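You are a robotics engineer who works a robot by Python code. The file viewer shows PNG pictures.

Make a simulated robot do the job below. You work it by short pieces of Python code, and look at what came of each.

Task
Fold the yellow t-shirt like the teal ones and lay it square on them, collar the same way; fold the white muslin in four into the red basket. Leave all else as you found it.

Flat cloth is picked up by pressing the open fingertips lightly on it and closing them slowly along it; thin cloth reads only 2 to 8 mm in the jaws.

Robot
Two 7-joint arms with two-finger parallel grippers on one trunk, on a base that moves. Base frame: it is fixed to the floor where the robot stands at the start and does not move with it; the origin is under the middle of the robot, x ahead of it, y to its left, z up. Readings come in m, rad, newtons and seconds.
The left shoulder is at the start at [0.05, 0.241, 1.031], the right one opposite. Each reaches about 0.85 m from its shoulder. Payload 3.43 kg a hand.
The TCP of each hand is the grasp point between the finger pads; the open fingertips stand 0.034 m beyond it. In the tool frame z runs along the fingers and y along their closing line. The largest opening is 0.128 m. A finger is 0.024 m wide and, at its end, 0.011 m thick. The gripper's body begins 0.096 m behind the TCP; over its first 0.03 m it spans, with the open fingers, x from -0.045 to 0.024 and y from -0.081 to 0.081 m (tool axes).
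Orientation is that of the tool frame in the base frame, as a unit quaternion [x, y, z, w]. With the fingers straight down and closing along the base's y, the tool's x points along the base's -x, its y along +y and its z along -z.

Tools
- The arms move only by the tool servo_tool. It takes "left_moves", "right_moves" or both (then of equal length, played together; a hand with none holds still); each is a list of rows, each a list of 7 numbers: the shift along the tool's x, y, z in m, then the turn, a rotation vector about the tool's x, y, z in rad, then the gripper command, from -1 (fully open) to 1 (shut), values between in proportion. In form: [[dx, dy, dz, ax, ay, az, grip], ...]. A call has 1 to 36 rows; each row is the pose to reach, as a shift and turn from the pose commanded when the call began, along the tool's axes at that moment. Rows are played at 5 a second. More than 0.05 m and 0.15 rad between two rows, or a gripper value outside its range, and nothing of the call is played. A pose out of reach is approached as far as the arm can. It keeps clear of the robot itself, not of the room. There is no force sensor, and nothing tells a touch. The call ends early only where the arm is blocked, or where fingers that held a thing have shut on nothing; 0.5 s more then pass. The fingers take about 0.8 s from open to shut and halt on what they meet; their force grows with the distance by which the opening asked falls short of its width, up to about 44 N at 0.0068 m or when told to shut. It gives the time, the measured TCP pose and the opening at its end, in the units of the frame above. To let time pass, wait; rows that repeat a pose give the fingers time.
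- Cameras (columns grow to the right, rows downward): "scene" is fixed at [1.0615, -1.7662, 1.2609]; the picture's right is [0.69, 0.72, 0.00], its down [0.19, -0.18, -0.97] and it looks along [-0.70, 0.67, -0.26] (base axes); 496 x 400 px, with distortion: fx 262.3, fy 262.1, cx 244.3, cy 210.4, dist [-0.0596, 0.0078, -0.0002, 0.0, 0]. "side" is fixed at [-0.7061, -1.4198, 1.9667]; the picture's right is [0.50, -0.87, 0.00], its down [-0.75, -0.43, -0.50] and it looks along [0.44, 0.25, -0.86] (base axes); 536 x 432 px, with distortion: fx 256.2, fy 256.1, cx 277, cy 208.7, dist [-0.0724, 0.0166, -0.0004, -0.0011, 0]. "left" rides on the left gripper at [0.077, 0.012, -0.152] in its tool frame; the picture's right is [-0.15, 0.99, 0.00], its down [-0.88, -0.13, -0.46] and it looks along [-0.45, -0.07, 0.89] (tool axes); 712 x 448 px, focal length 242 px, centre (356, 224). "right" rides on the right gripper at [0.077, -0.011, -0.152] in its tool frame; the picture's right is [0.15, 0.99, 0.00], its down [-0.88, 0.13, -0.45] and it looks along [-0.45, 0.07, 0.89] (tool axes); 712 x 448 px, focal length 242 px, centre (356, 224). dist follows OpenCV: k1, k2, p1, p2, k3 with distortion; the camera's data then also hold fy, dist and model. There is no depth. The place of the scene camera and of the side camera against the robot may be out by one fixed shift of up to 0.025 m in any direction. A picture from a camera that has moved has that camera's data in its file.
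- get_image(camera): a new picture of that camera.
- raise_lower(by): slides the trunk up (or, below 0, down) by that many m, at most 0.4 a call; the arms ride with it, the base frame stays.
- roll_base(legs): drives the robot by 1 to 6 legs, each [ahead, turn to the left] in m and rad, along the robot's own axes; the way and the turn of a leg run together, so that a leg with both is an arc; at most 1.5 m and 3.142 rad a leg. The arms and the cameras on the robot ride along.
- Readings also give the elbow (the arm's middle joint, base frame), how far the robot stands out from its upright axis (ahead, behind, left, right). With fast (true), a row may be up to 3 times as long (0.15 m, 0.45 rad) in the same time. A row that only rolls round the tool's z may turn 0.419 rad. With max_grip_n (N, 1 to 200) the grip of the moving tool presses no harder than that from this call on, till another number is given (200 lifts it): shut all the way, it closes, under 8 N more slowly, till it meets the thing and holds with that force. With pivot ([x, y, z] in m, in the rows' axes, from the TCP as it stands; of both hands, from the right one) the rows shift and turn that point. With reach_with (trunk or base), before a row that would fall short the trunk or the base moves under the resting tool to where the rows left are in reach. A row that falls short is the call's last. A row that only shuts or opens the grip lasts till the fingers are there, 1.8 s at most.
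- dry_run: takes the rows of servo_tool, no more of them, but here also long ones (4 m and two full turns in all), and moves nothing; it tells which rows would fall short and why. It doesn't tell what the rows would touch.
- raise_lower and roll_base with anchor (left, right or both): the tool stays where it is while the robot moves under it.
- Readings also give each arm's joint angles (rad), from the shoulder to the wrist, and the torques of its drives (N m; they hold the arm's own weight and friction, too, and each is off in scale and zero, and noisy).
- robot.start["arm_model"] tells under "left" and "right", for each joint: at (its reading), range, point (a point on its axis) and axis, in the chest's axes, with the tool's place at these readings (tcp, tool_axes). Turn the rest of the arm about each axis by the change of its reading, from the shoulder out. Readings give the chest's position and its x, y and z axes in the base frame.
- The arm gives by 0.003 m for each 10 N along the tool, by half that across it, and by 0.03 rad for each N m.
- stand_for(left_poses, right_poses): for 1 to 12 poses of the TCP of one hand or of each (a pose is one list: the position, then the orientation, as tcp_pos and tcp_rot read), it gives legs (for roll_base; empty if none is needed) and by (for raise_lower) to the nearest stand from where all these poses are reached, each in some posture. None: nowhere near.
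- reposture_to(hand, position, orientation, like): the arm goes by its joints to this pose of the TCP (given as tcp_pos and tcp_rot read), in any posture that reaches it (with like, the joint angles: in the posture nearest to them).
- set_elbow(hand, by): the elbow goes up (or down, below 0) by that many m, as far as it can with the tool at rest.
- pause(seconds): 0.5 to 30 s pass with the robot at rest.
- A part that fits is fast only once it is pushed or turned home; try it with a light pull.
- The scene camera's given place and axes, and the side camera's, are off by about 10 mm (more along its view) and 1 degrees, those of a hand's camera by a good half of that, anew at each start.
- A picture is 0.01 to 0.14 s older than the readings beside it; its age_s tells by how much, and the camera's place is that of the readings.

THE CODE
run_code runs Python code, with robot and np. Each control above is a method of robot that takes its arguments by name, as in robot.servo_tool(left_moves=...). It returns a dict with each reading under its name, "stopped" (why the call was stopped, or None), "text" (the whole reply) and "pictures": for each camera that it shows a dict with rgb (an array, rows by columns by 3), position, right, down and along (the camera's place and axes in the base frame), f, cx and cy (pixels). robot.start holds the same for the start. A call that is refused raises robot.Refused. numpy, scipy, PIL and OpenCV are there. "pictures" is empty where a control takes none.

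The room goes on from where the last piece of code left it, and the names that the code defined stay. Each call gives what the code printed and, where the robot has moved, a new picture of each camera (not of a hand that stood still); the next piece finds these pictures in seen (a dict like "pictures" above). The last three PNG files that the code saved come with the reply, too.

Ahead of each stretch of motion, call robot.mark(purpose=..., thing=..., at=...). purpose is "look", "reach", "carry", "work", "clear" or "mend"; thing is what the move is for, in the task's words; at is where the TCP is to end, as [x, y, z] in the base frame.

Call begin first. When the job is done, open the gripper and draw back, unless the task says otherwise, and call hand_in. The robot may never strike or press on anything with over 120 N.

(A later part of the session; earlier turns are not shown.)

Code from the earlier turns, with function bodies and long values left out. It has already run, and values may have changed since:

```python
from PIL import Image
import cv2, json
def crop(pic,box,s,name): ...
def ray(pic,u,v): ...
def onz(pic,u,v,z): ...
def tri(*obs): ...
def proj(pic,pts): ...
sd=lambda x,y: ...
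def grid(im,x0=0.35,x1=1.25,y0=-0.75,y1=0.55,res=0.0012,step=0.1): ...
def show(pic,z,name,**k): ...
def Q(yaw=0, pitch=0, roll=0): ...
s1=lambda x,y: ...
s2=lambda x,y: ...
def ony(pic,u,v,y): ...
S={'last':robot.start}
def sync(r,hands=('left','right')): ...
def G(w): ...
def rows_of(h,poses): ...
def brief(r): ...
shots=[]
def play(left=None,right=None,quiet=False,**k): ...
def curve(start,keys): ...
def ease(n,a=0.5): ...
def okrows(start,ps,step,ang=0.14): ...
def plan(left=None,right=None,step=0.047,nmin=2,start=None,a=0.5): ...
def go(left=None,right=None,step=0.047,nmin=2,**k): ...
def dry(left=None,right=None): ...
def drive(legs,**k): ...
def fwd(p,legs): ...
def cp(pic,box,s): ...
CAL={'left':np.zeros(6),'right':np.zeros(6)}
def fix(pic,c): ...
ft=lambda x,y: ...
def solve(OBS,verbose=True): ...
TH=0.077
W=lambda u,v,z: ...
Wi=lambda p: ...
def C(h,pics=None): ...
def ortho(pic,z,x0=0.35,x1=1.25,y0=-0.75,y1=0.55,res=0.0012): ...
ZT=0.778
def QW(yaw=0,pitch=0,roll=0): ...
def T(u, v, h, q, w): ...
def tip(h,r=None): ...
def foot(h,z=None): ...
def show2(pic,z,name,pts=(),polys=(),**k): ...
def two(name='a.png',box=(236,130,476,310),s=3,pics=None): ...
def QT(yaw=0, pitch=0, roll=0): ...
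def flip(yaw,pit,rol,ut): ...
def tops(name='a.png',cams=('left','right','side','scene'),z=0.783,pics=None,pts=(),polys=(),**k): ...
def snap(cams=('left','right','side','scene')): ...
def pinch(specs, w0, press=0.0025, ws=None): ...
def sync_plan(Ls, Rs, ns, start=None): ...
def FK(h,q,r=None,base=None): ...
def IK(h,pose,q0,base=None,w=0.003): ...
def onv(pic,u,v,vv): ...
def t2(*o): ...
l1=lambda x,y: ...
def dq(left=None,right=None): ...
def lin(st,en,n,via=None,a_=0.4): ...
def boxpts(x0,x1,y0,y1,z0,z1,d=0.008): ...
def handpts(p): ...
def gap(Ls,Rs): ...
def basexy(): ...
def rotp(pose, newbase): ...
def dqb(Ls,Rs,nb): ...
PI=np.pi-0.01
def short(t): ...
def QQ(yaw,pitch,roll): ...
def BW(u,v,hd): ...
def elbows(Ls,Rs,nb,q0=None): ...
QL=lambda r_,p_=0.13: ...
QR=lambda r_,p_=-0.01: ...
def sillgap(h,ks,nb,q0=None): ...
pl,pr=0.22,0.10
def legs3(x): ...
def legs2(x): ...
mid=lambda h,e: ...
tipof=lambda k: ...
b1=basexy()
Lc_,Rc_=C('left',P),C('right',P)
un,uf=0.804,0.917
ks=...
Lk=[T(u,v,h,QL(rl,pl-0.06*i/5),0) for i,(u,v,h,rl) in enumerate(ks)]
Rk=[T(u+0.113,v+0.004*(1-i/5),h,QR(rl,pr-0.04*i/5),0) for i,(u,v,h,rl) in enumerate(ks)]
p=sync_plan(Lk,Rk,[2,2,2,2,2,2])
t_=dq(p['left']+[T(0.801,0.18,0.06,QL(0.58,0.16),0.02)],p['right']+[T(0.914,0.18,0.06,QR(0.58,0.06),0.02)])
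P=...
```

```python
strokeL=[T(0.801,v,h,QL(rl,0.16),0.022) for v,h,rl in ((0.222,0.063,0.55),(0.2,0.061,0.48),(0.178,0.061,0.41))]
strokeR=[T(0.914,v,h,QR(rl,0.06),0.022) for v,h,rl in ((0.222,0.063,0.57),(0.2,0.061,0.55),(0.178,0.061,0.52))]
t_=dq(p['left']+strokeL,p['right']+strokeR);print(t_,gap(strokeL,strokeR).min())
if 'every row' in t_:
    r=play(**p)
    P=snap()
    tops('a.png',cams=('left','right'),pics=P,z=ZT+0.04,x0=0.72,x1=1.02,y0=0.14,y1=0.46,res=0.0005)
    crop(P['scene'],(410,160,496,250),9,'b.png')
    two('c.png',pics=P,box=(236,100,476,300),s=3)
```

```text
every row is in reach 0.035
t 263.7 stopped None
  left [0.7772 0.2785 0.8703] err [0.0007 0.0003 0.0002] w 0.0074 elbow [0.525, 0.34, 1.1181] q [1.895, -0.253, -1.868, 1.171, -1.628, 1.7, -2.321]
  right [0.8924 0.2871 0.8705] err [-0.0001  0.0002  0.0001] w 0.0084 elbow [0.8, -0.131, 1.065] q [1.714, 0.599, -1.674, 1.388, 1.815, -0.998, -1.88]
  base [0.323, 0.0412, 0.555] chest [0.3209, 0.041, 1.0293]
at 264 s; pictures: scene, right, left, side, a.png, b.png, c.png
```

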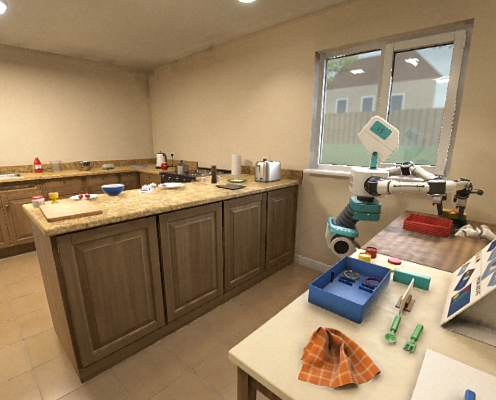

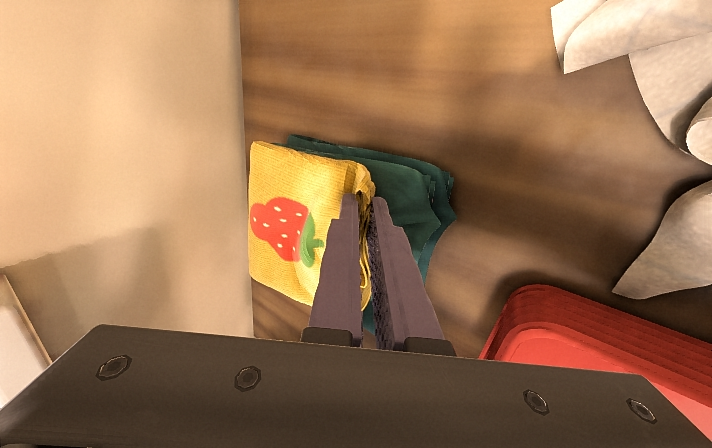

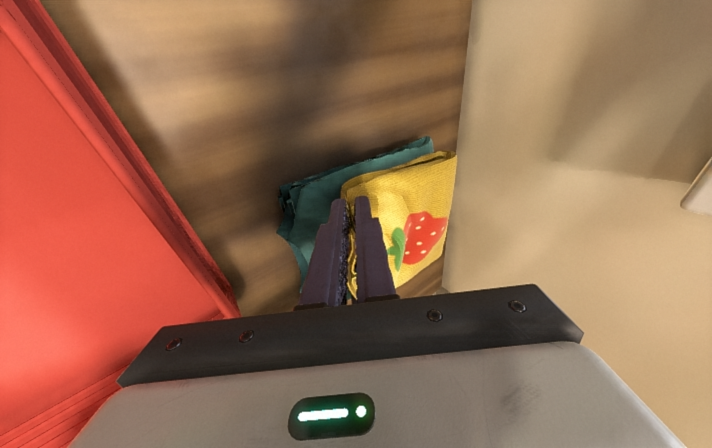

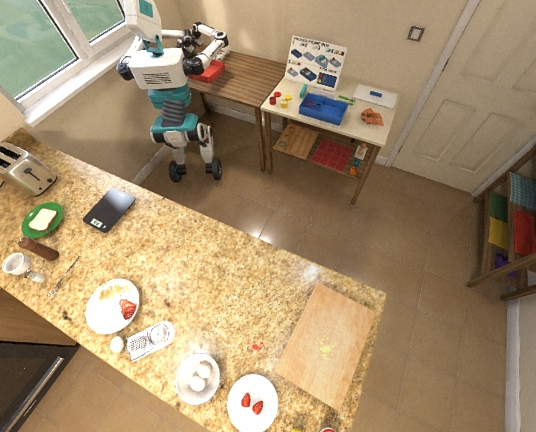

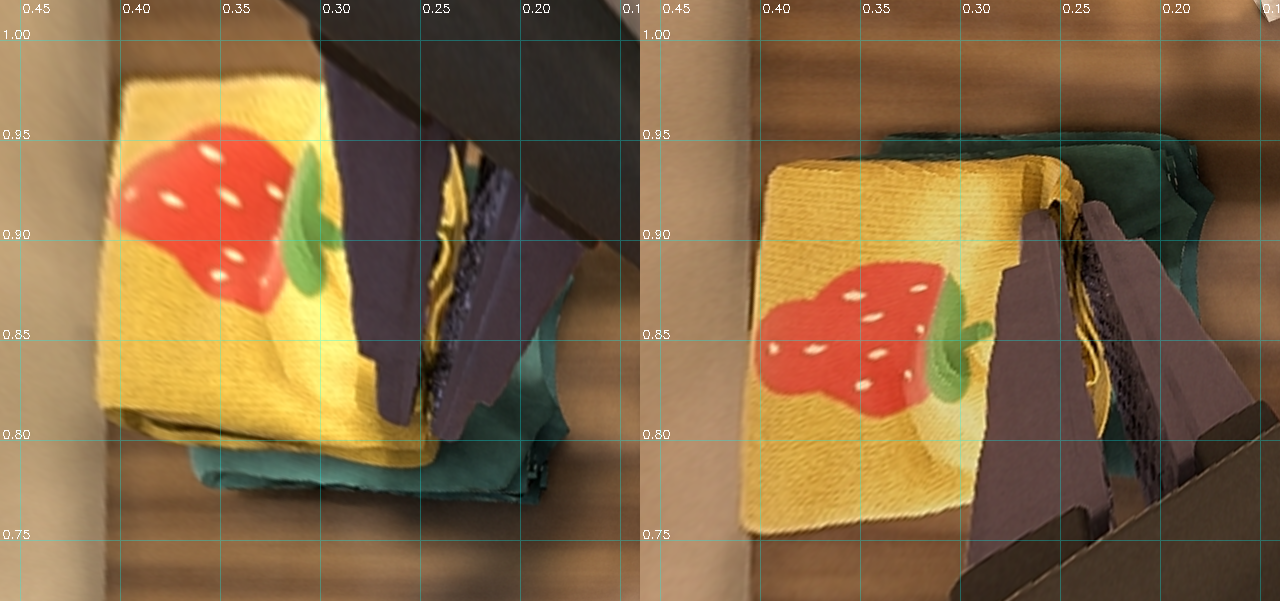

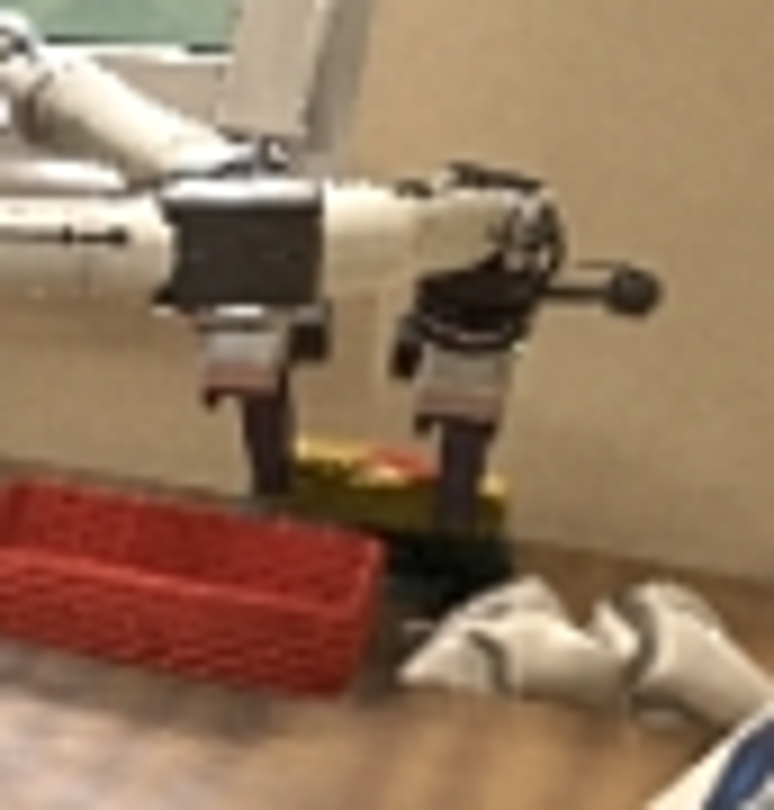

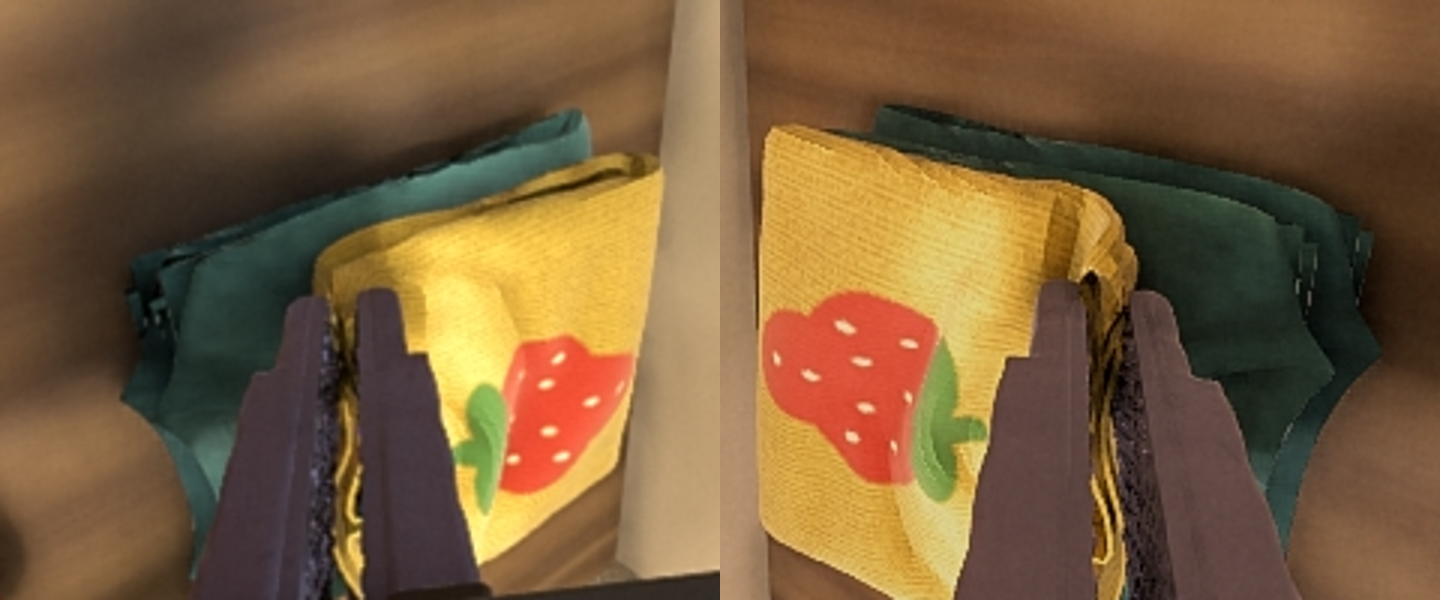

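```python
Lc_,Rc_=C('left',P),C('right',P)
print('near fold corner',t2((Lc_,456,155),(Rc_,249,273)),'far',t2((Lc_,441,256),(Rc_,252,143)))
print('berry tip seed',t2((Lc_,443.5,229),(Rc_,254.5,219)),'stem',t2((Lc_,389,251),(Rc_,324,243.5)))
for z in (0.05,0.06):
    tops('a.png' if z==0.05 else 'b.png',cams=('left','right'),pics=P,z=ZT+z,x0=0.74,x1=1.0,y0=0.16,y1=0.42,res=0.0005)
```

```text
near fold corner (array([0.7946, 0.3667, 0.0692]), array([0.0001, 0.0001])) far (array([0.9407, 0.3631, 0.0635]), array([0.0014, 0.0014]))
berry tip seed (array([0.8736, 0.343 , 0.0781]), array([0.0013, 0.0013])) stem (array([0.871 , 0.2699, 0.064 ]), array([0.0029, 0.0029]))
at 264 s; pictures: a.png, b.png
```

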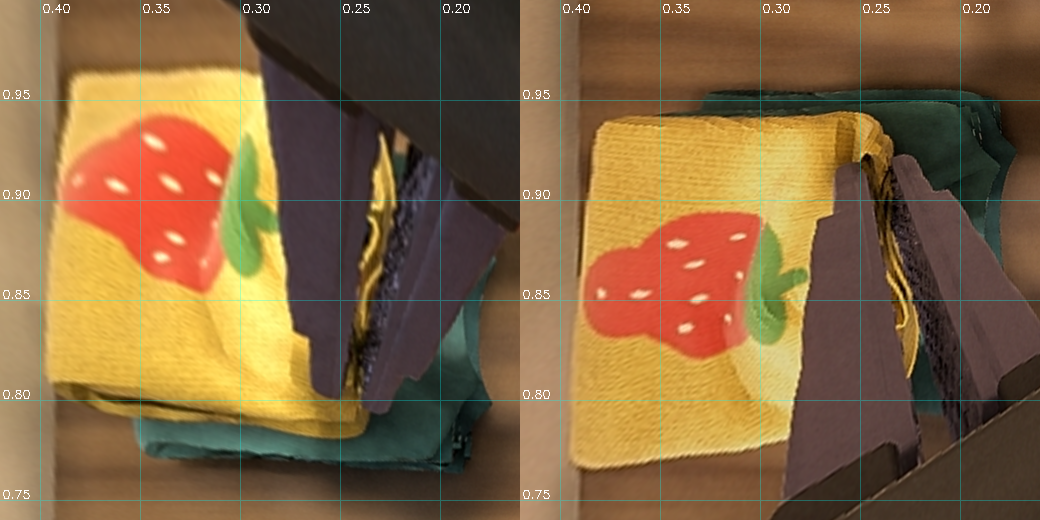

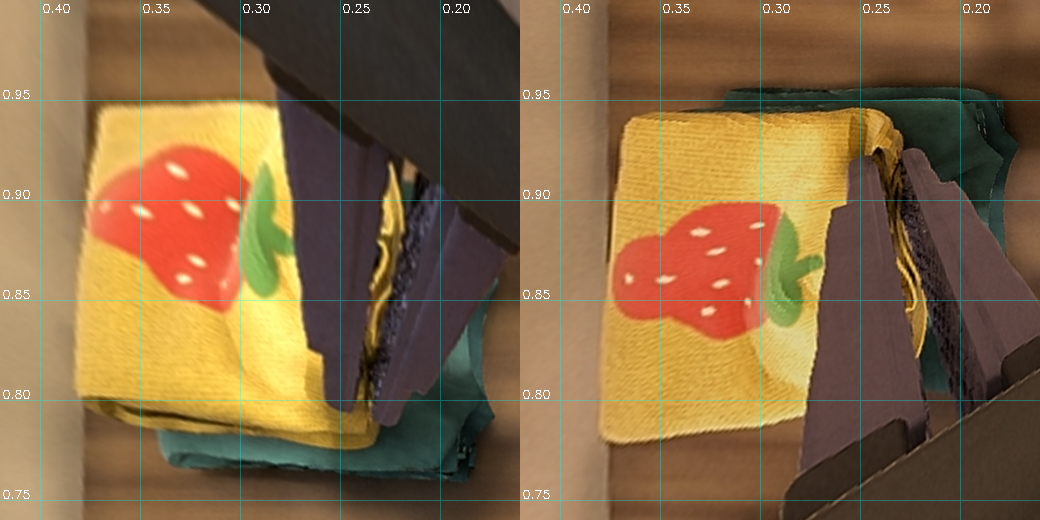

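```python
robot.mark(purpose='clear',thing='yellow t-shirt',at=list(map(float,W(0.801,0.19,ZT+0.14))))
L=[T(0.801,0.231,0.063,QL(0.57,0.16),0),T(0.801,0.231,0.063,QL(0.57,0.16),0.024)]+[T(0.801,v,h,QL(rl,0.16),0.024) for v,h,rl in ((0.218,0.063,0.54),(0.198,0.061,0.47),(0.177,0.062,0.405),(0.168,0.085,0.32),(0.175,0.12,0.24))]
Rr=[T(0.914,0.231,0.063,QR(0.58,0.06),0),T(0.914,0.231,0.063,QR(0.58,0.06),0.024)]+[T(0.914,v,h,QR(rl,0.06),0.024) for v,h,rl in ((0.218,0.063,0.57),(0.198,0.061,0.55),(0.177,0.062,0.52),(0.168,0.085,0.44),(0.17,0.12,0.35))]
t_=dq(L,Rr);print(t_,gap(L,Rr).min())
if 'every row' in t_:
    r=play(L,Rr)
    P=snap()
    tops('a.png',cams=('left','right'),pics=P,z=ZT+0.055,x0=0.74,x1=1.0,y0=0.13,y1=0.42,res=0.0005)
    crop(P['scene'],(410,160,496,250),9,'b.png')
    two('c.png',pics=P,box=(236,100,476,300),s=3)
```

```text
every row is in reach 0.035
t 270.7 stopped None
  left [0.7802 0.2279 0.9313] err [-0.0002  0.0002  0.0007] w 0.0243 elbow [0.514, 0.358, 1.137] q [1.939, -0.178, -1.632, 1.127, -1.473, 1.677, -2.361]
  right [0.8975 0.2272 0.9305] err [ 0.0004 -0.0008  0.0006] w 0.0243 elbow [0.791, -0.136, 1.111] q [1.888, 0.599, -1.688, 1.344, 1.868, -1.34, -1.899]
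  base [0.3231, 0.0411, 0.555] chest [0.3212, 0.0406, 1.0296]
at 271 s; pictures: scene, right, left, side, a.png, b.png, c.png
```

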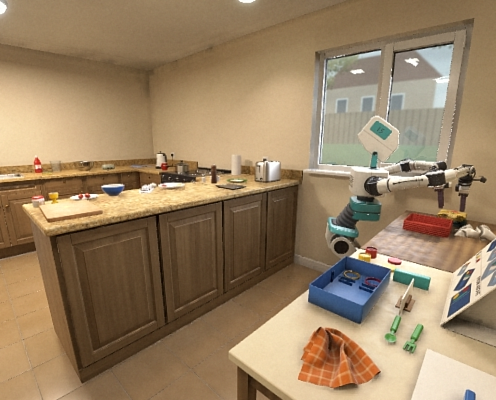

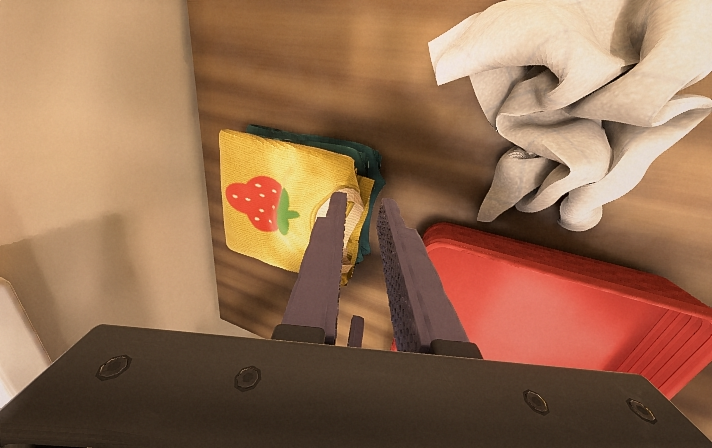

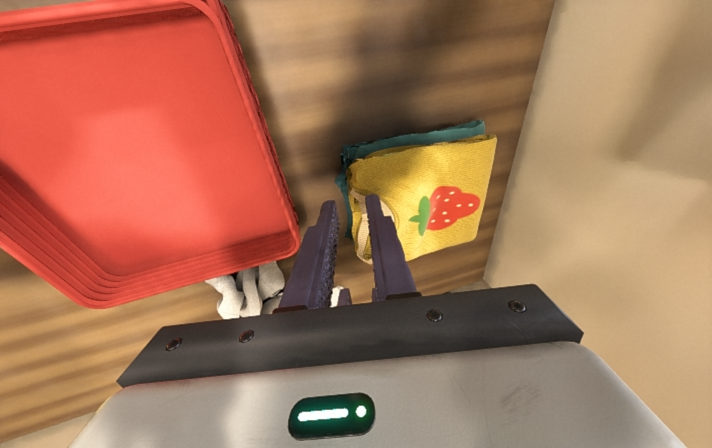

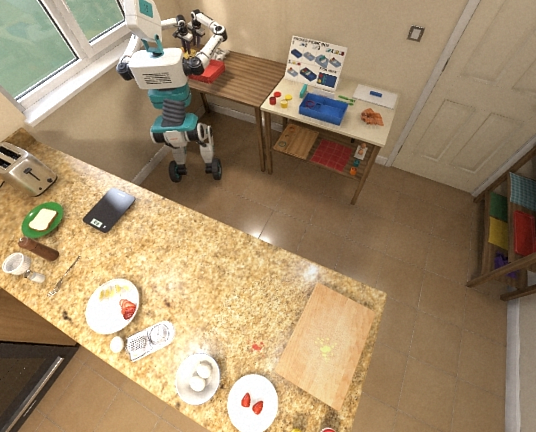

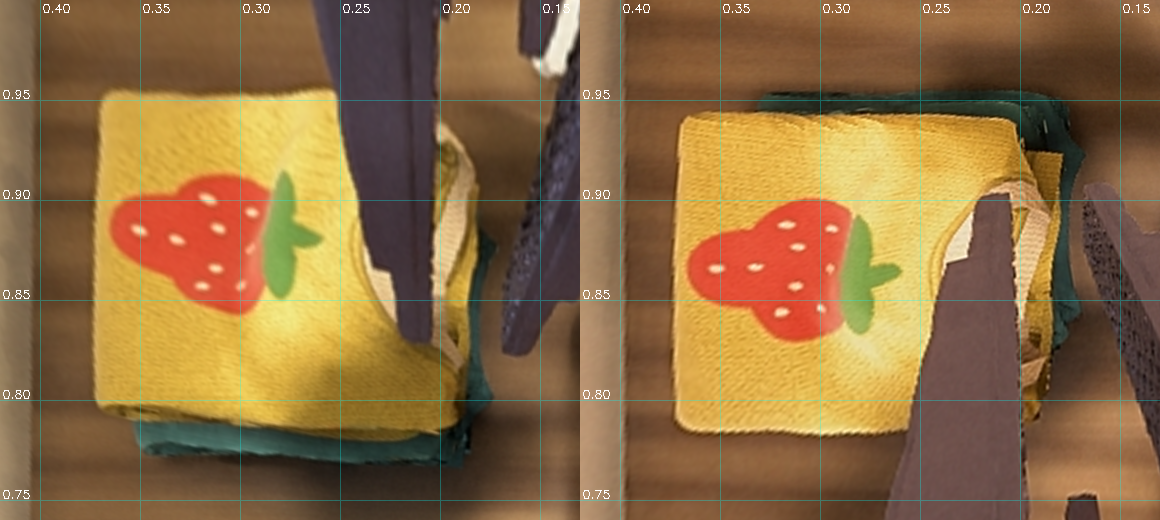

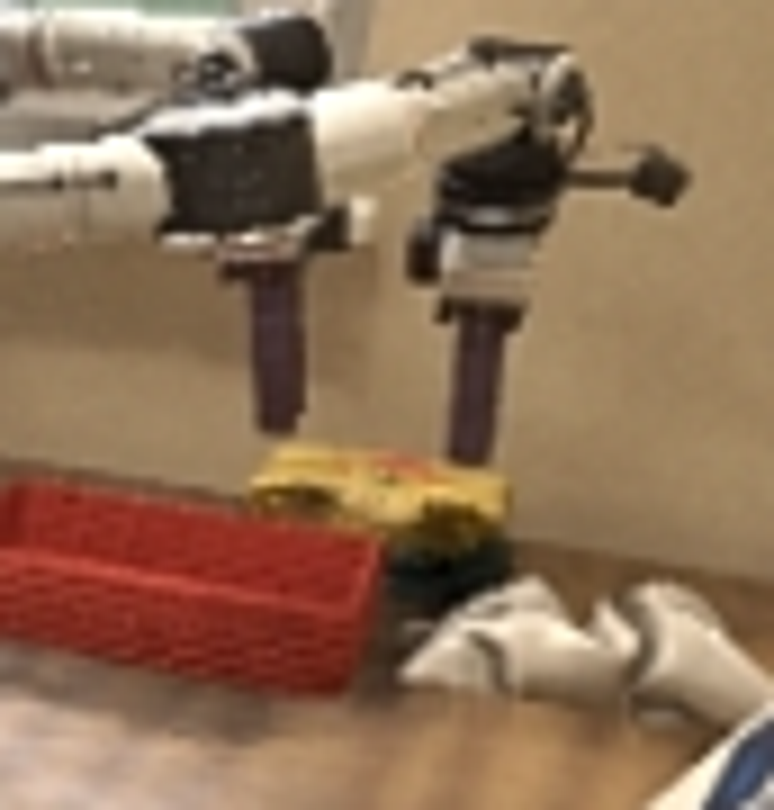

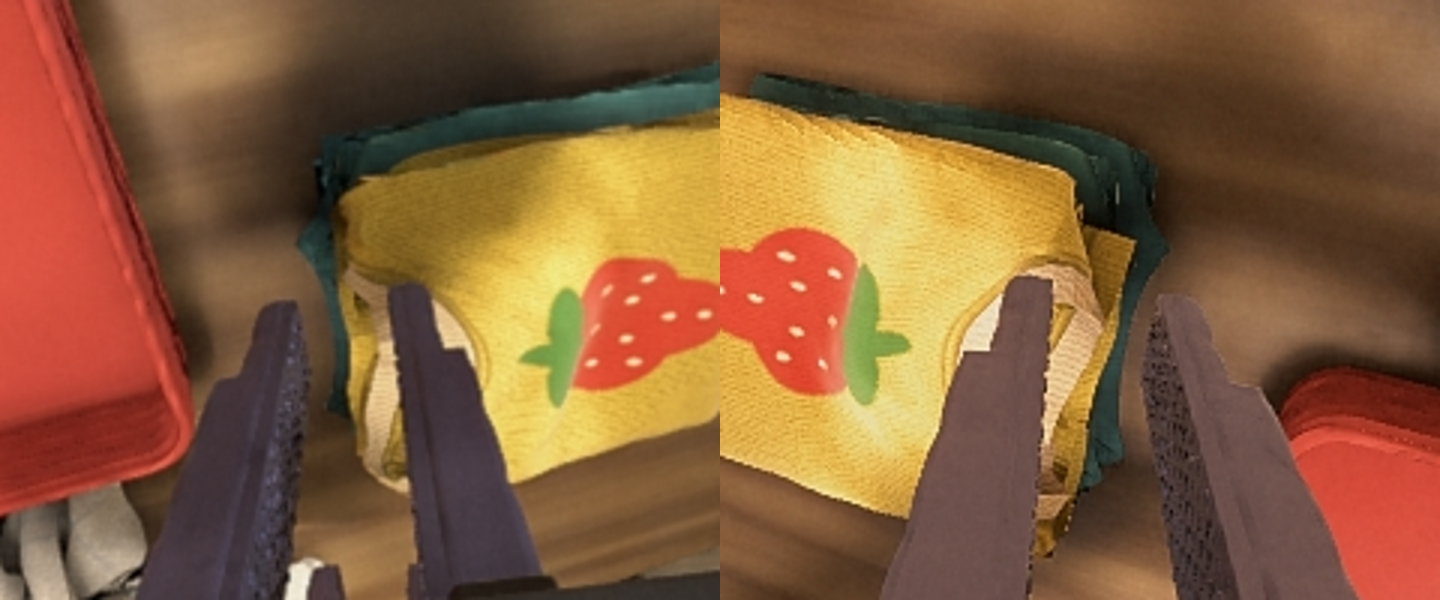

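```python
print(len(shots))
good=[]
for i,s in enumerate(shots):
    for h in ('left','right'):
        if h in s:
            pic=fix(s[h],CAL[h]);uv,d=proj(pic,[W(u,v,ZT+0.02) for u,v in ((0.9,-0.04),(1.13,-0.04),(1.13,0.19),(0.9,0.19))])
            ins=((uv[:,0]>0)&(uv[:,0]<712)&(uv[:,1]>0)&(uv[:,1]<330)&(d>0)).sum()
            if ins>=3: good.append((i,h,int(ins),np.round(Wi(pic['position']),2).tolist()))
print(good)
```

```text
70
[]
at 271 s; pictures: none, as the robot has not moved
```

```python
for i,s in enumerate(shots[-14:]): print(i,list(s.keys()) if isinstance(s,dict) else type(s))
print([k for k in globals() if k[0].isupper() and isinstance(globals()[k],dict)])
tops('a.png',cams=('right',),pics=P,z=ZT+0.02,x0=0.86,x1=1.16,y0=-0.1,y1=0.22,res=0.0004)
```

```text
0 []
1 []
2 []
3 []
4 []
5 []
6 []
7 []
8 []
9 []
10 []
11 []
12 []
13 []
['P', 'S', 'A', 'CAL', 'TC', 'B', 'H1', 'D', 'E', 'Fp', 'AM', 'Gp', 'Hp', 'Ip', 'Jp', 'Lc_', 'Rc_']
at 271 s; pictures: a.png
```

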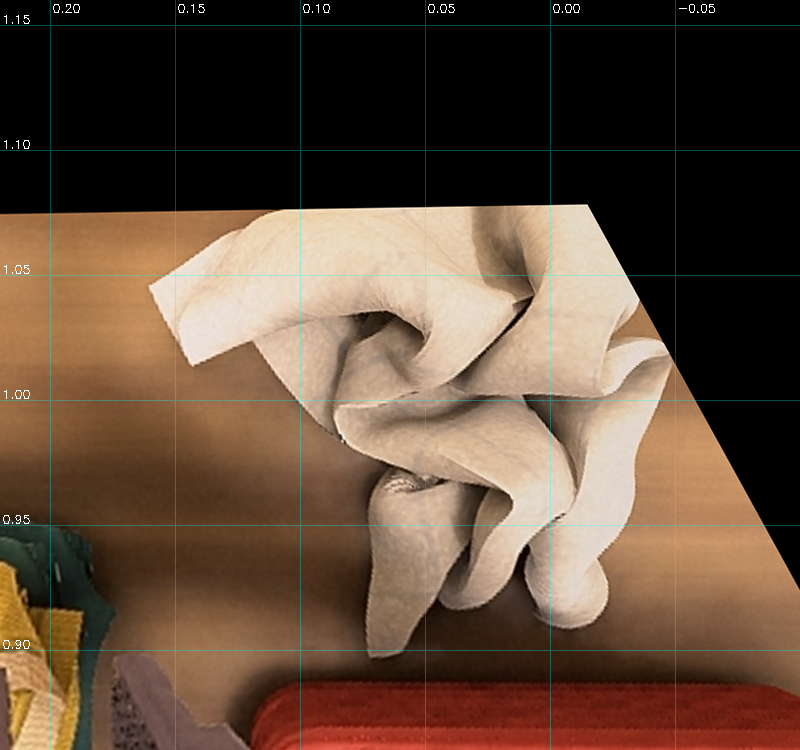

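```python
P0=P
robot.mark(purpose='reach',thing='white muslin',at=list(map(float,W(1.02,0.13,ZT+0.05))))
p=plan(left=[T(0.76,0.2,0.17,QT(0.3,0.2,0.1),0.04),T(0.68,0.2,0.2,QT(0.9,0.2,0.0),0.04)],right=[T(0.94,0.14,0.16,QT(PI,0.15,0.2),0.035),T(0.975,0.105,0.17,QT(PI+0.15,0.25,0.08),0.04)])
t_=dq(**p);print(len(p['left']),t_,gap(p['left'],p['right']).min(),sillgap('left',p['left'][::2],basexy()))
```

```text
9 every row is in reach 0.041 [(0.135, [0.54, 0.34, 1.14]), (0.119, [0.51, 0.38, 1.16]), (0.112, [0.49, 0.41, 1.17]), (0.109, [0.47, 0.43, 1.18]), (0.106, [0.45, 0.44, 1.18])]
at 271 s; pictures: scene, side
```

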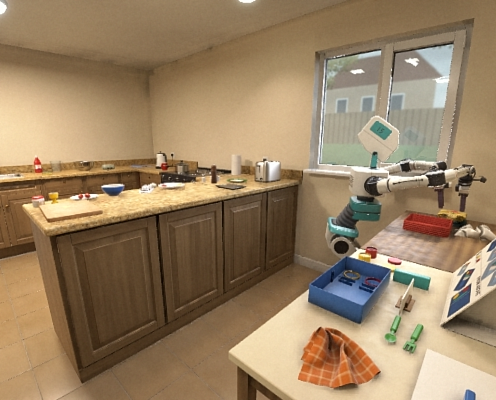

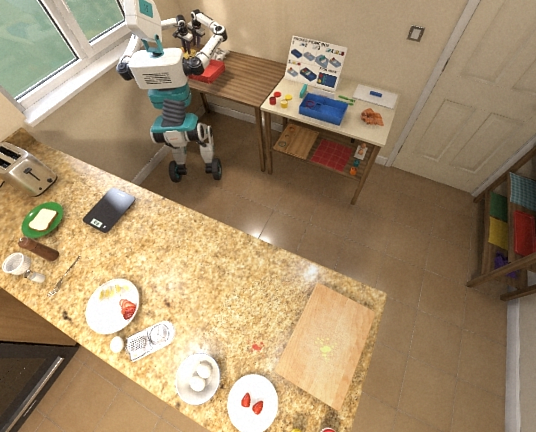

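```python
p=plan(left=[T(0.76,0.165,0.165,QT(0.3,0.2,0.12),0.04),T(0.70,0.14,0.19,QT(0.9,0.2,0.0),0.04)],right=[T(0.94,0.14,0.16,QT(PI,0.15,0.2),0.035),T(0.975,0.105,0.17,QT(PI+0.15,0.25,0.08),0.04)])
t_=dq(**p);print(len(p['left']),t_,gap(p['left'],p['right']).min(),sillgap('left',p['left'][::2],basexy()))
if 'every row' in t_:
    r=play(**p)
    P=snap()
    tops('a.png',cams=('right',),pics=P,z=ZT+0.02,x0=0.86,x1=1.16,y0=-0.1,y1=0.22,res=0.0003)
    Image.fromarray(P['right']['rgb']).resize((1424,896),Image.BICUBIC).save('b.png')
```

```text
9 every row is in reach 0.042 [(0.138, [0.54, 0.33, 1.14]), (0.131, [0.52, 0.36, 1.16]), (0.127, [0.51, 0.37, 1.17]), (0.125, [0.5, 0.39, 1.18]), (0.124, [0.49, 0.39, 1.18])]
t 273.0 stopped None
  left [0.6802 0.1931 1.0015] err [-0.0002  0.0002  0.0002] w 0.0405 elbow [0.459, 0.427, 1.179] q [2.065, 0.106, -1.447, 1.593, -1.246, 1.627, -1.18]
  right [0.9558 0.1763 0.981 ] err [-0.     -0.0001  0.0002] w 0.0378 elbow [0.777, -0.115, 1.149] q [2.025, 0.506, -1.773, 1.164, 1.735, -1.567, -2.157]
  base [0.323, 0.0411, 0.555] chest [0.321, 0.0408, 1.0298]
at 273 s; pictures: scene, right, left, side, a.png, b.png
```

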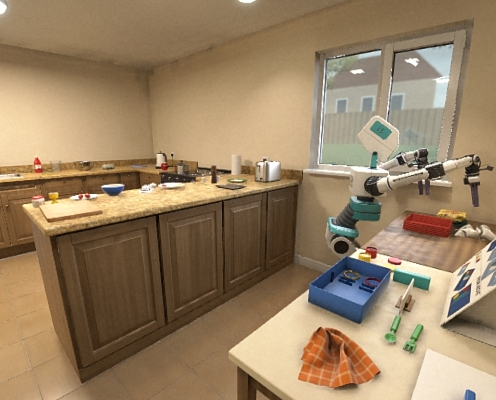

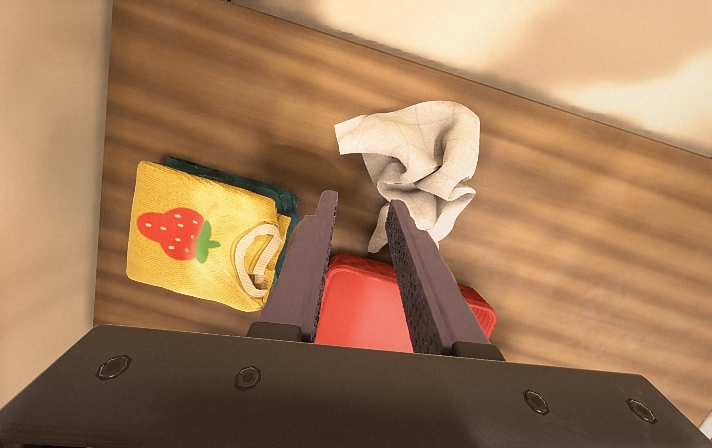

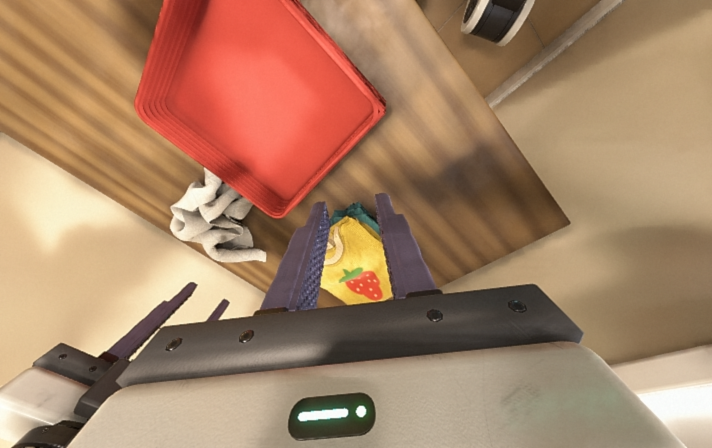

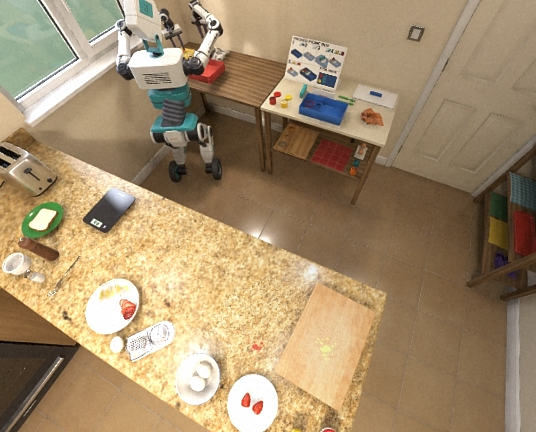

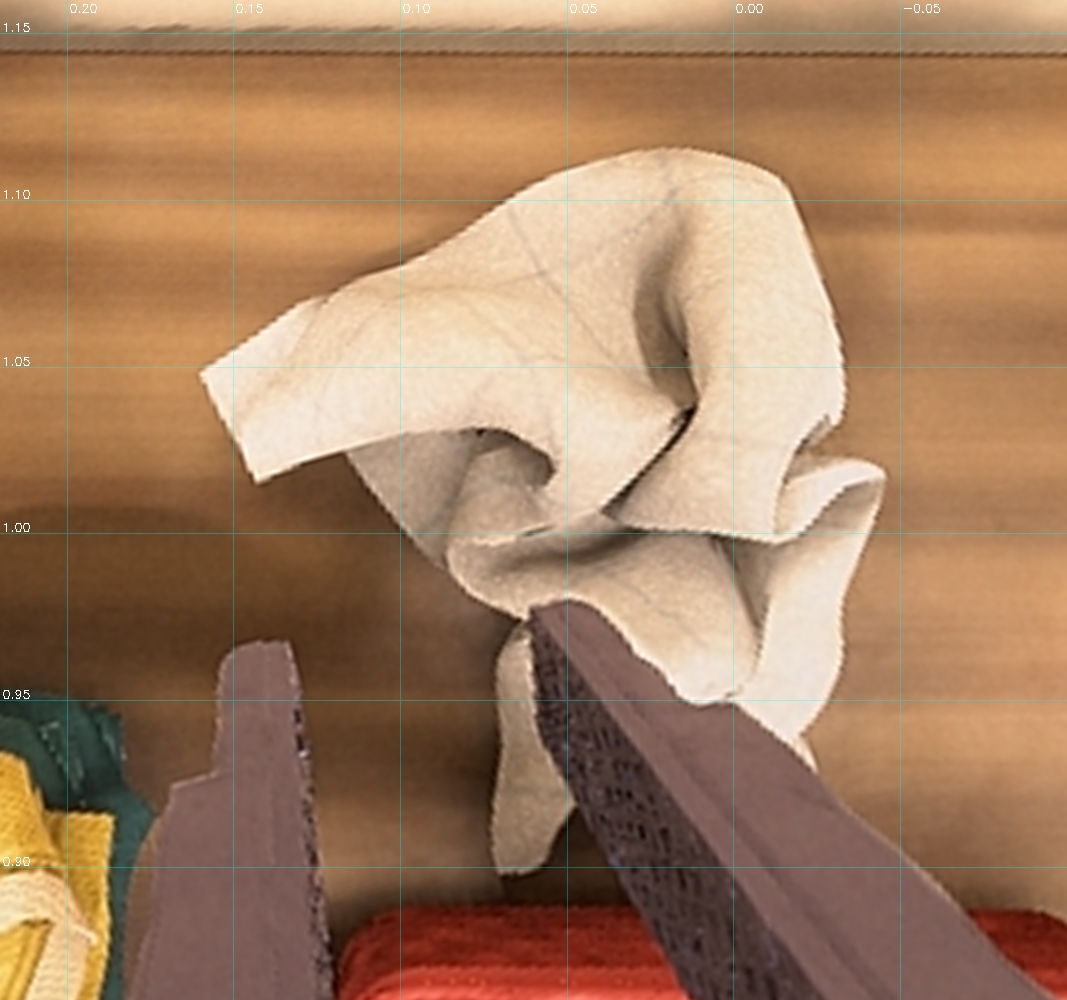

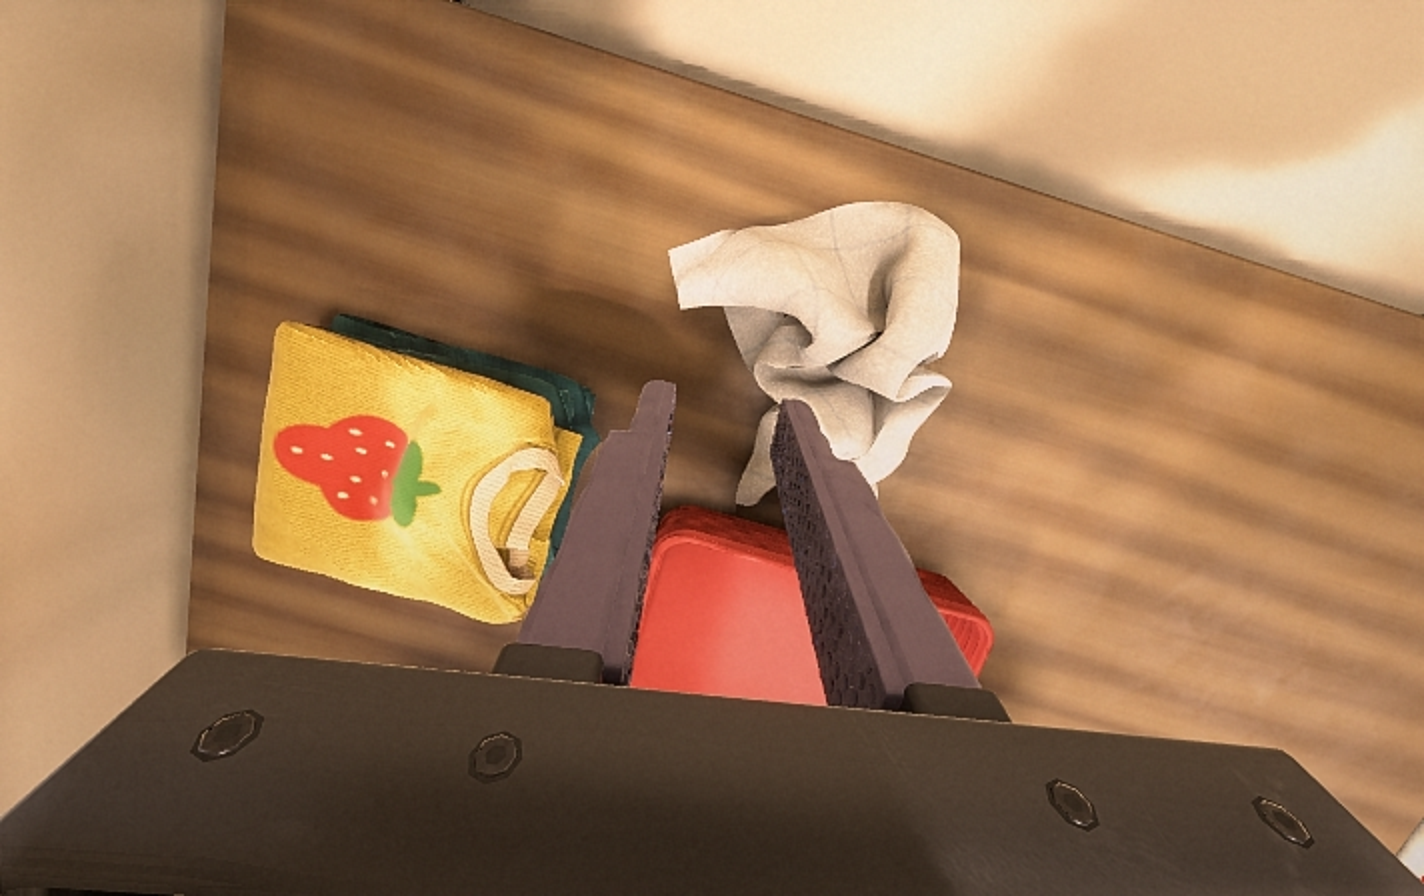

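```python
def enh(pic,box,s,lo=None,hi=None):
    im=np.array(Image.fromarray(pic['rgb']).crop(box).resize(((box[2]-box[0])*s,(box[3]-box[1])*s),Image.LANCZOS)).astype(float)
    g=im.mean(2)*0.3+im[...,2]*0.7
    lo=np.percentile(g,2) if lo is None else lo;hi=np.percentile(g,99.8) if hi is None else hi
    g=np.clip((g-lo)/(hi-lo),0,1)
    bl=cv2.GaussianBlur(g,(0,0),6*s/2);g=np.clip(g+1.0*(g-bl),0,1)
    return (g*255).astype(np.uint8)
Image.fromarray(enh(P0['right'],(410,0,712,240),5,60,255)).save('a.png')
Image.fromarray(enh(P['right'],(320,85,500,265),6,60,255)).save('b.png')
Image.fromarray(enh(P['left'],(155,155,285,280),8,40,255)).save('c.png')
```

```text
at 273 s; pictures: a.png, b.png, c.png
```

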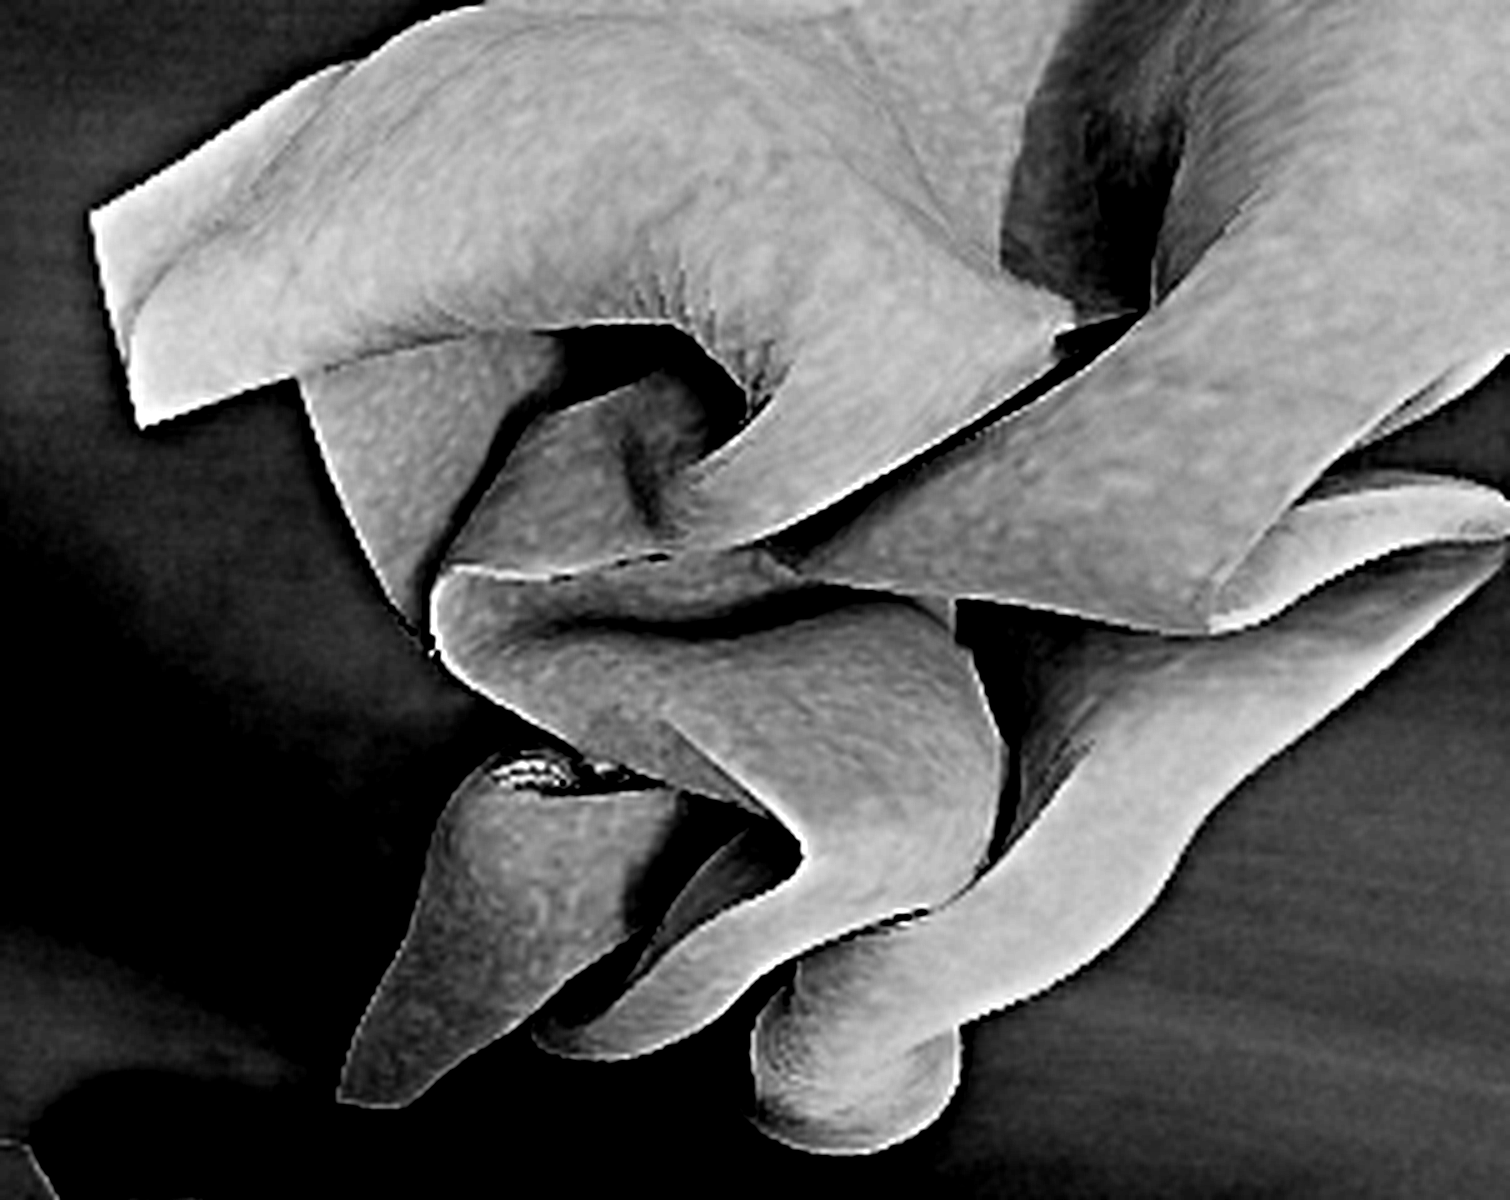

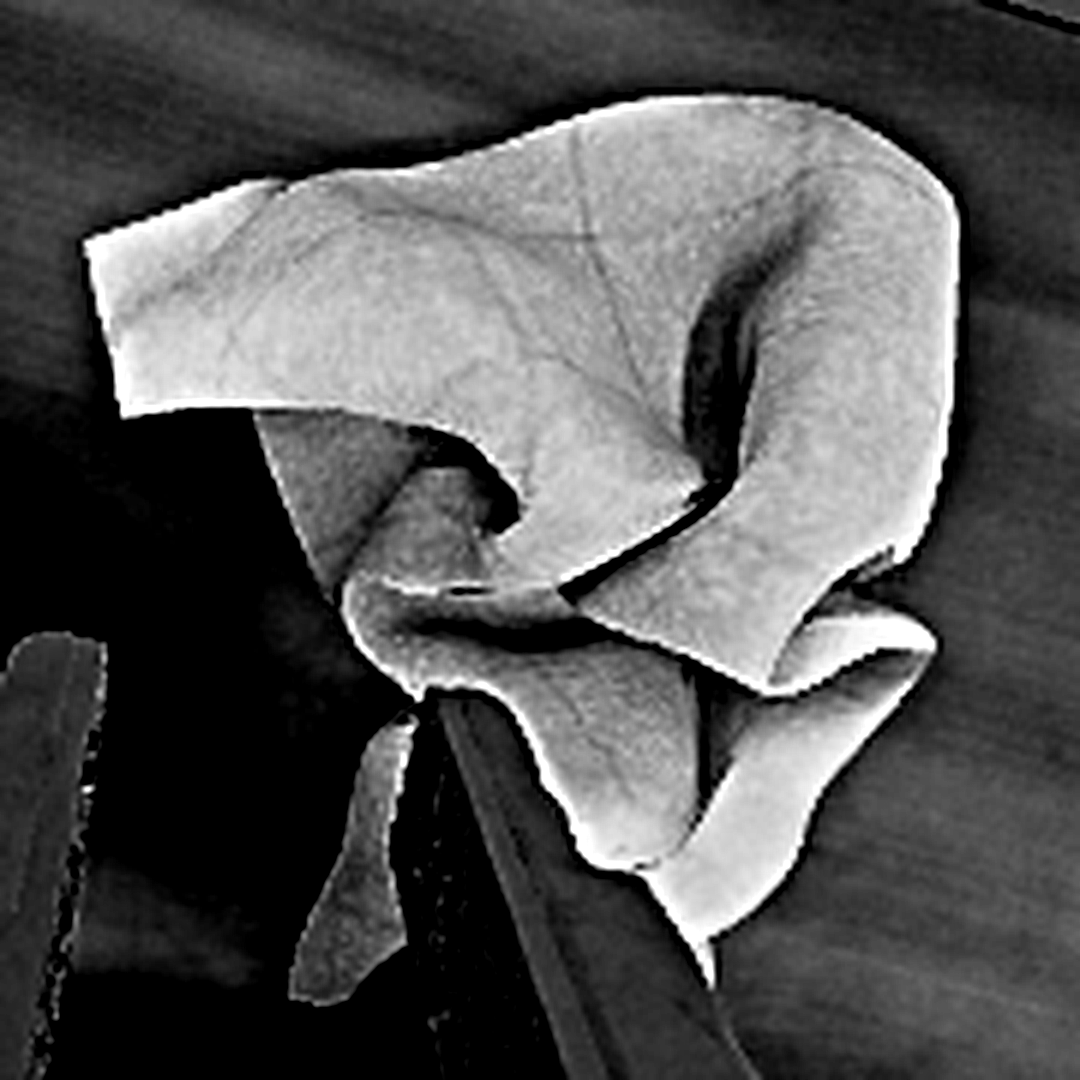

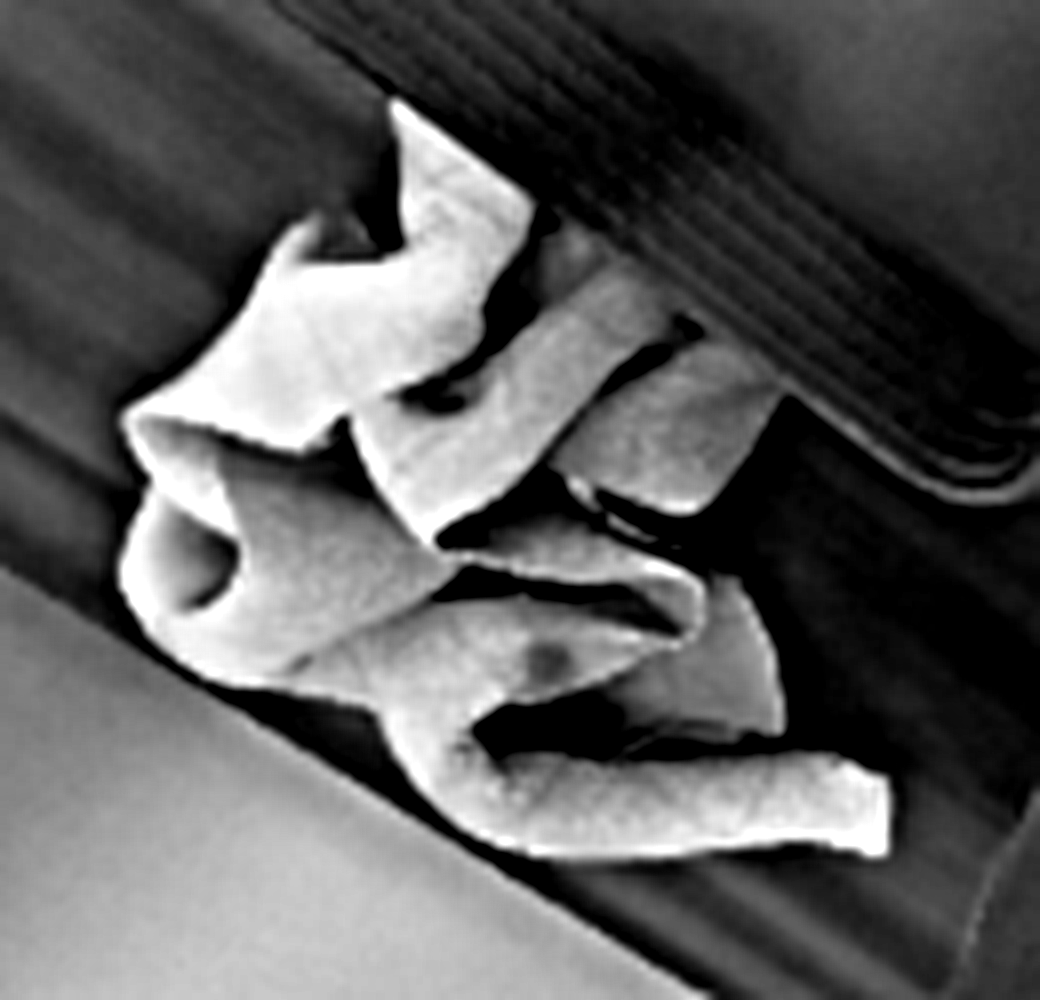

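```python
A_=cp(C('right',P0),(410,0,712,240),5);B_=cp(C('right',P),(320,85,500,265),6);C_=cp(C('left',P),(155,155,285,280),8)
print('tip far',t2(A_(92,212),B_(85,240)),t2(A_(92,212),B_(85,240),C_(887,855)))
print('tip near',t2(A_(140,428),B_(122,415)),t2(A_(140,428),B_(122,415),C_(840,757)))
print('notch',t2(A_(357,64),B_(288,182)))
print('top edge kink',t2(A_(1212,630),B_(768,693)))
print('tongue',t2(A_(340,1100),B_(292,997)))
print('peak',t2(A_(1070,325),B_(703,482)))
print('left pt on table',Wi(onz(*C_(395,100),ZT+0.003)))
```

```text
tip far (array([1.0513, 0.1629, 0.0001]), array([0.0001, 0.0001])) (array([ 1.0516,  0.1631, -0.0016]), array([0.0002, 0.0001, 0.0001]))
tip near (array([ 1.017 ,  0.1449, -0.0016]), array([0.0001, 0.0001])) (array([1.0161, 0.1405, 0.0095]), array([0.0037, 0.0036, 0.0072]))
notch (array([ 1.0766,  0.1227, -0.0048]), array([0.0004, 0.0004]))
top edge kink (array([0.9977, 0.0055, 0.0685]), array([0.0005, 0.0005]))
tongue (array([ 0.8896,  0.0657, -0.0096]), array([0.0002, 0.0002]))
peak (array([1.0349, 0.023 , 0.0407]), array([0.0002, 0.0002]))
left pt on table [ 0.9306 -0.0308  0.781 ]
at 273 s; pictures: none, as the robot has not moved
```

```python
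c=np.array([1.054,0.151])
for pit in (0.2,0.25,0.3,0.35,0.4):
    q=QW(PI-0.26,-pit)
    t_=short(dq(right=[T(*c,0.06,q,0.036),T(*c,0.002,q,0.036)]));print(pit,np.round(Wi(q.apply([0,0,1])),2),t_)
```

```text
0.2 [ 0.19 -0.05 -0.98] right row 1, 2  row 1: the arm is stretched; short by 0.021 m and 0.052 rad
0.25 [ 0.24 -0.07 -0.97] right row 1, 2  row 1: joint 4 at its end (1 is at the shoulder); short by 0.01 m and 0.017 rad
0.3 [ 0.28 -0.08 -0.96] OK
0.35 [ 0.33 -0.09 -0.94] OK
0.4 [ 0.38 -0.1  -0.92] OK
at 273 s; pictures: scene, side
```

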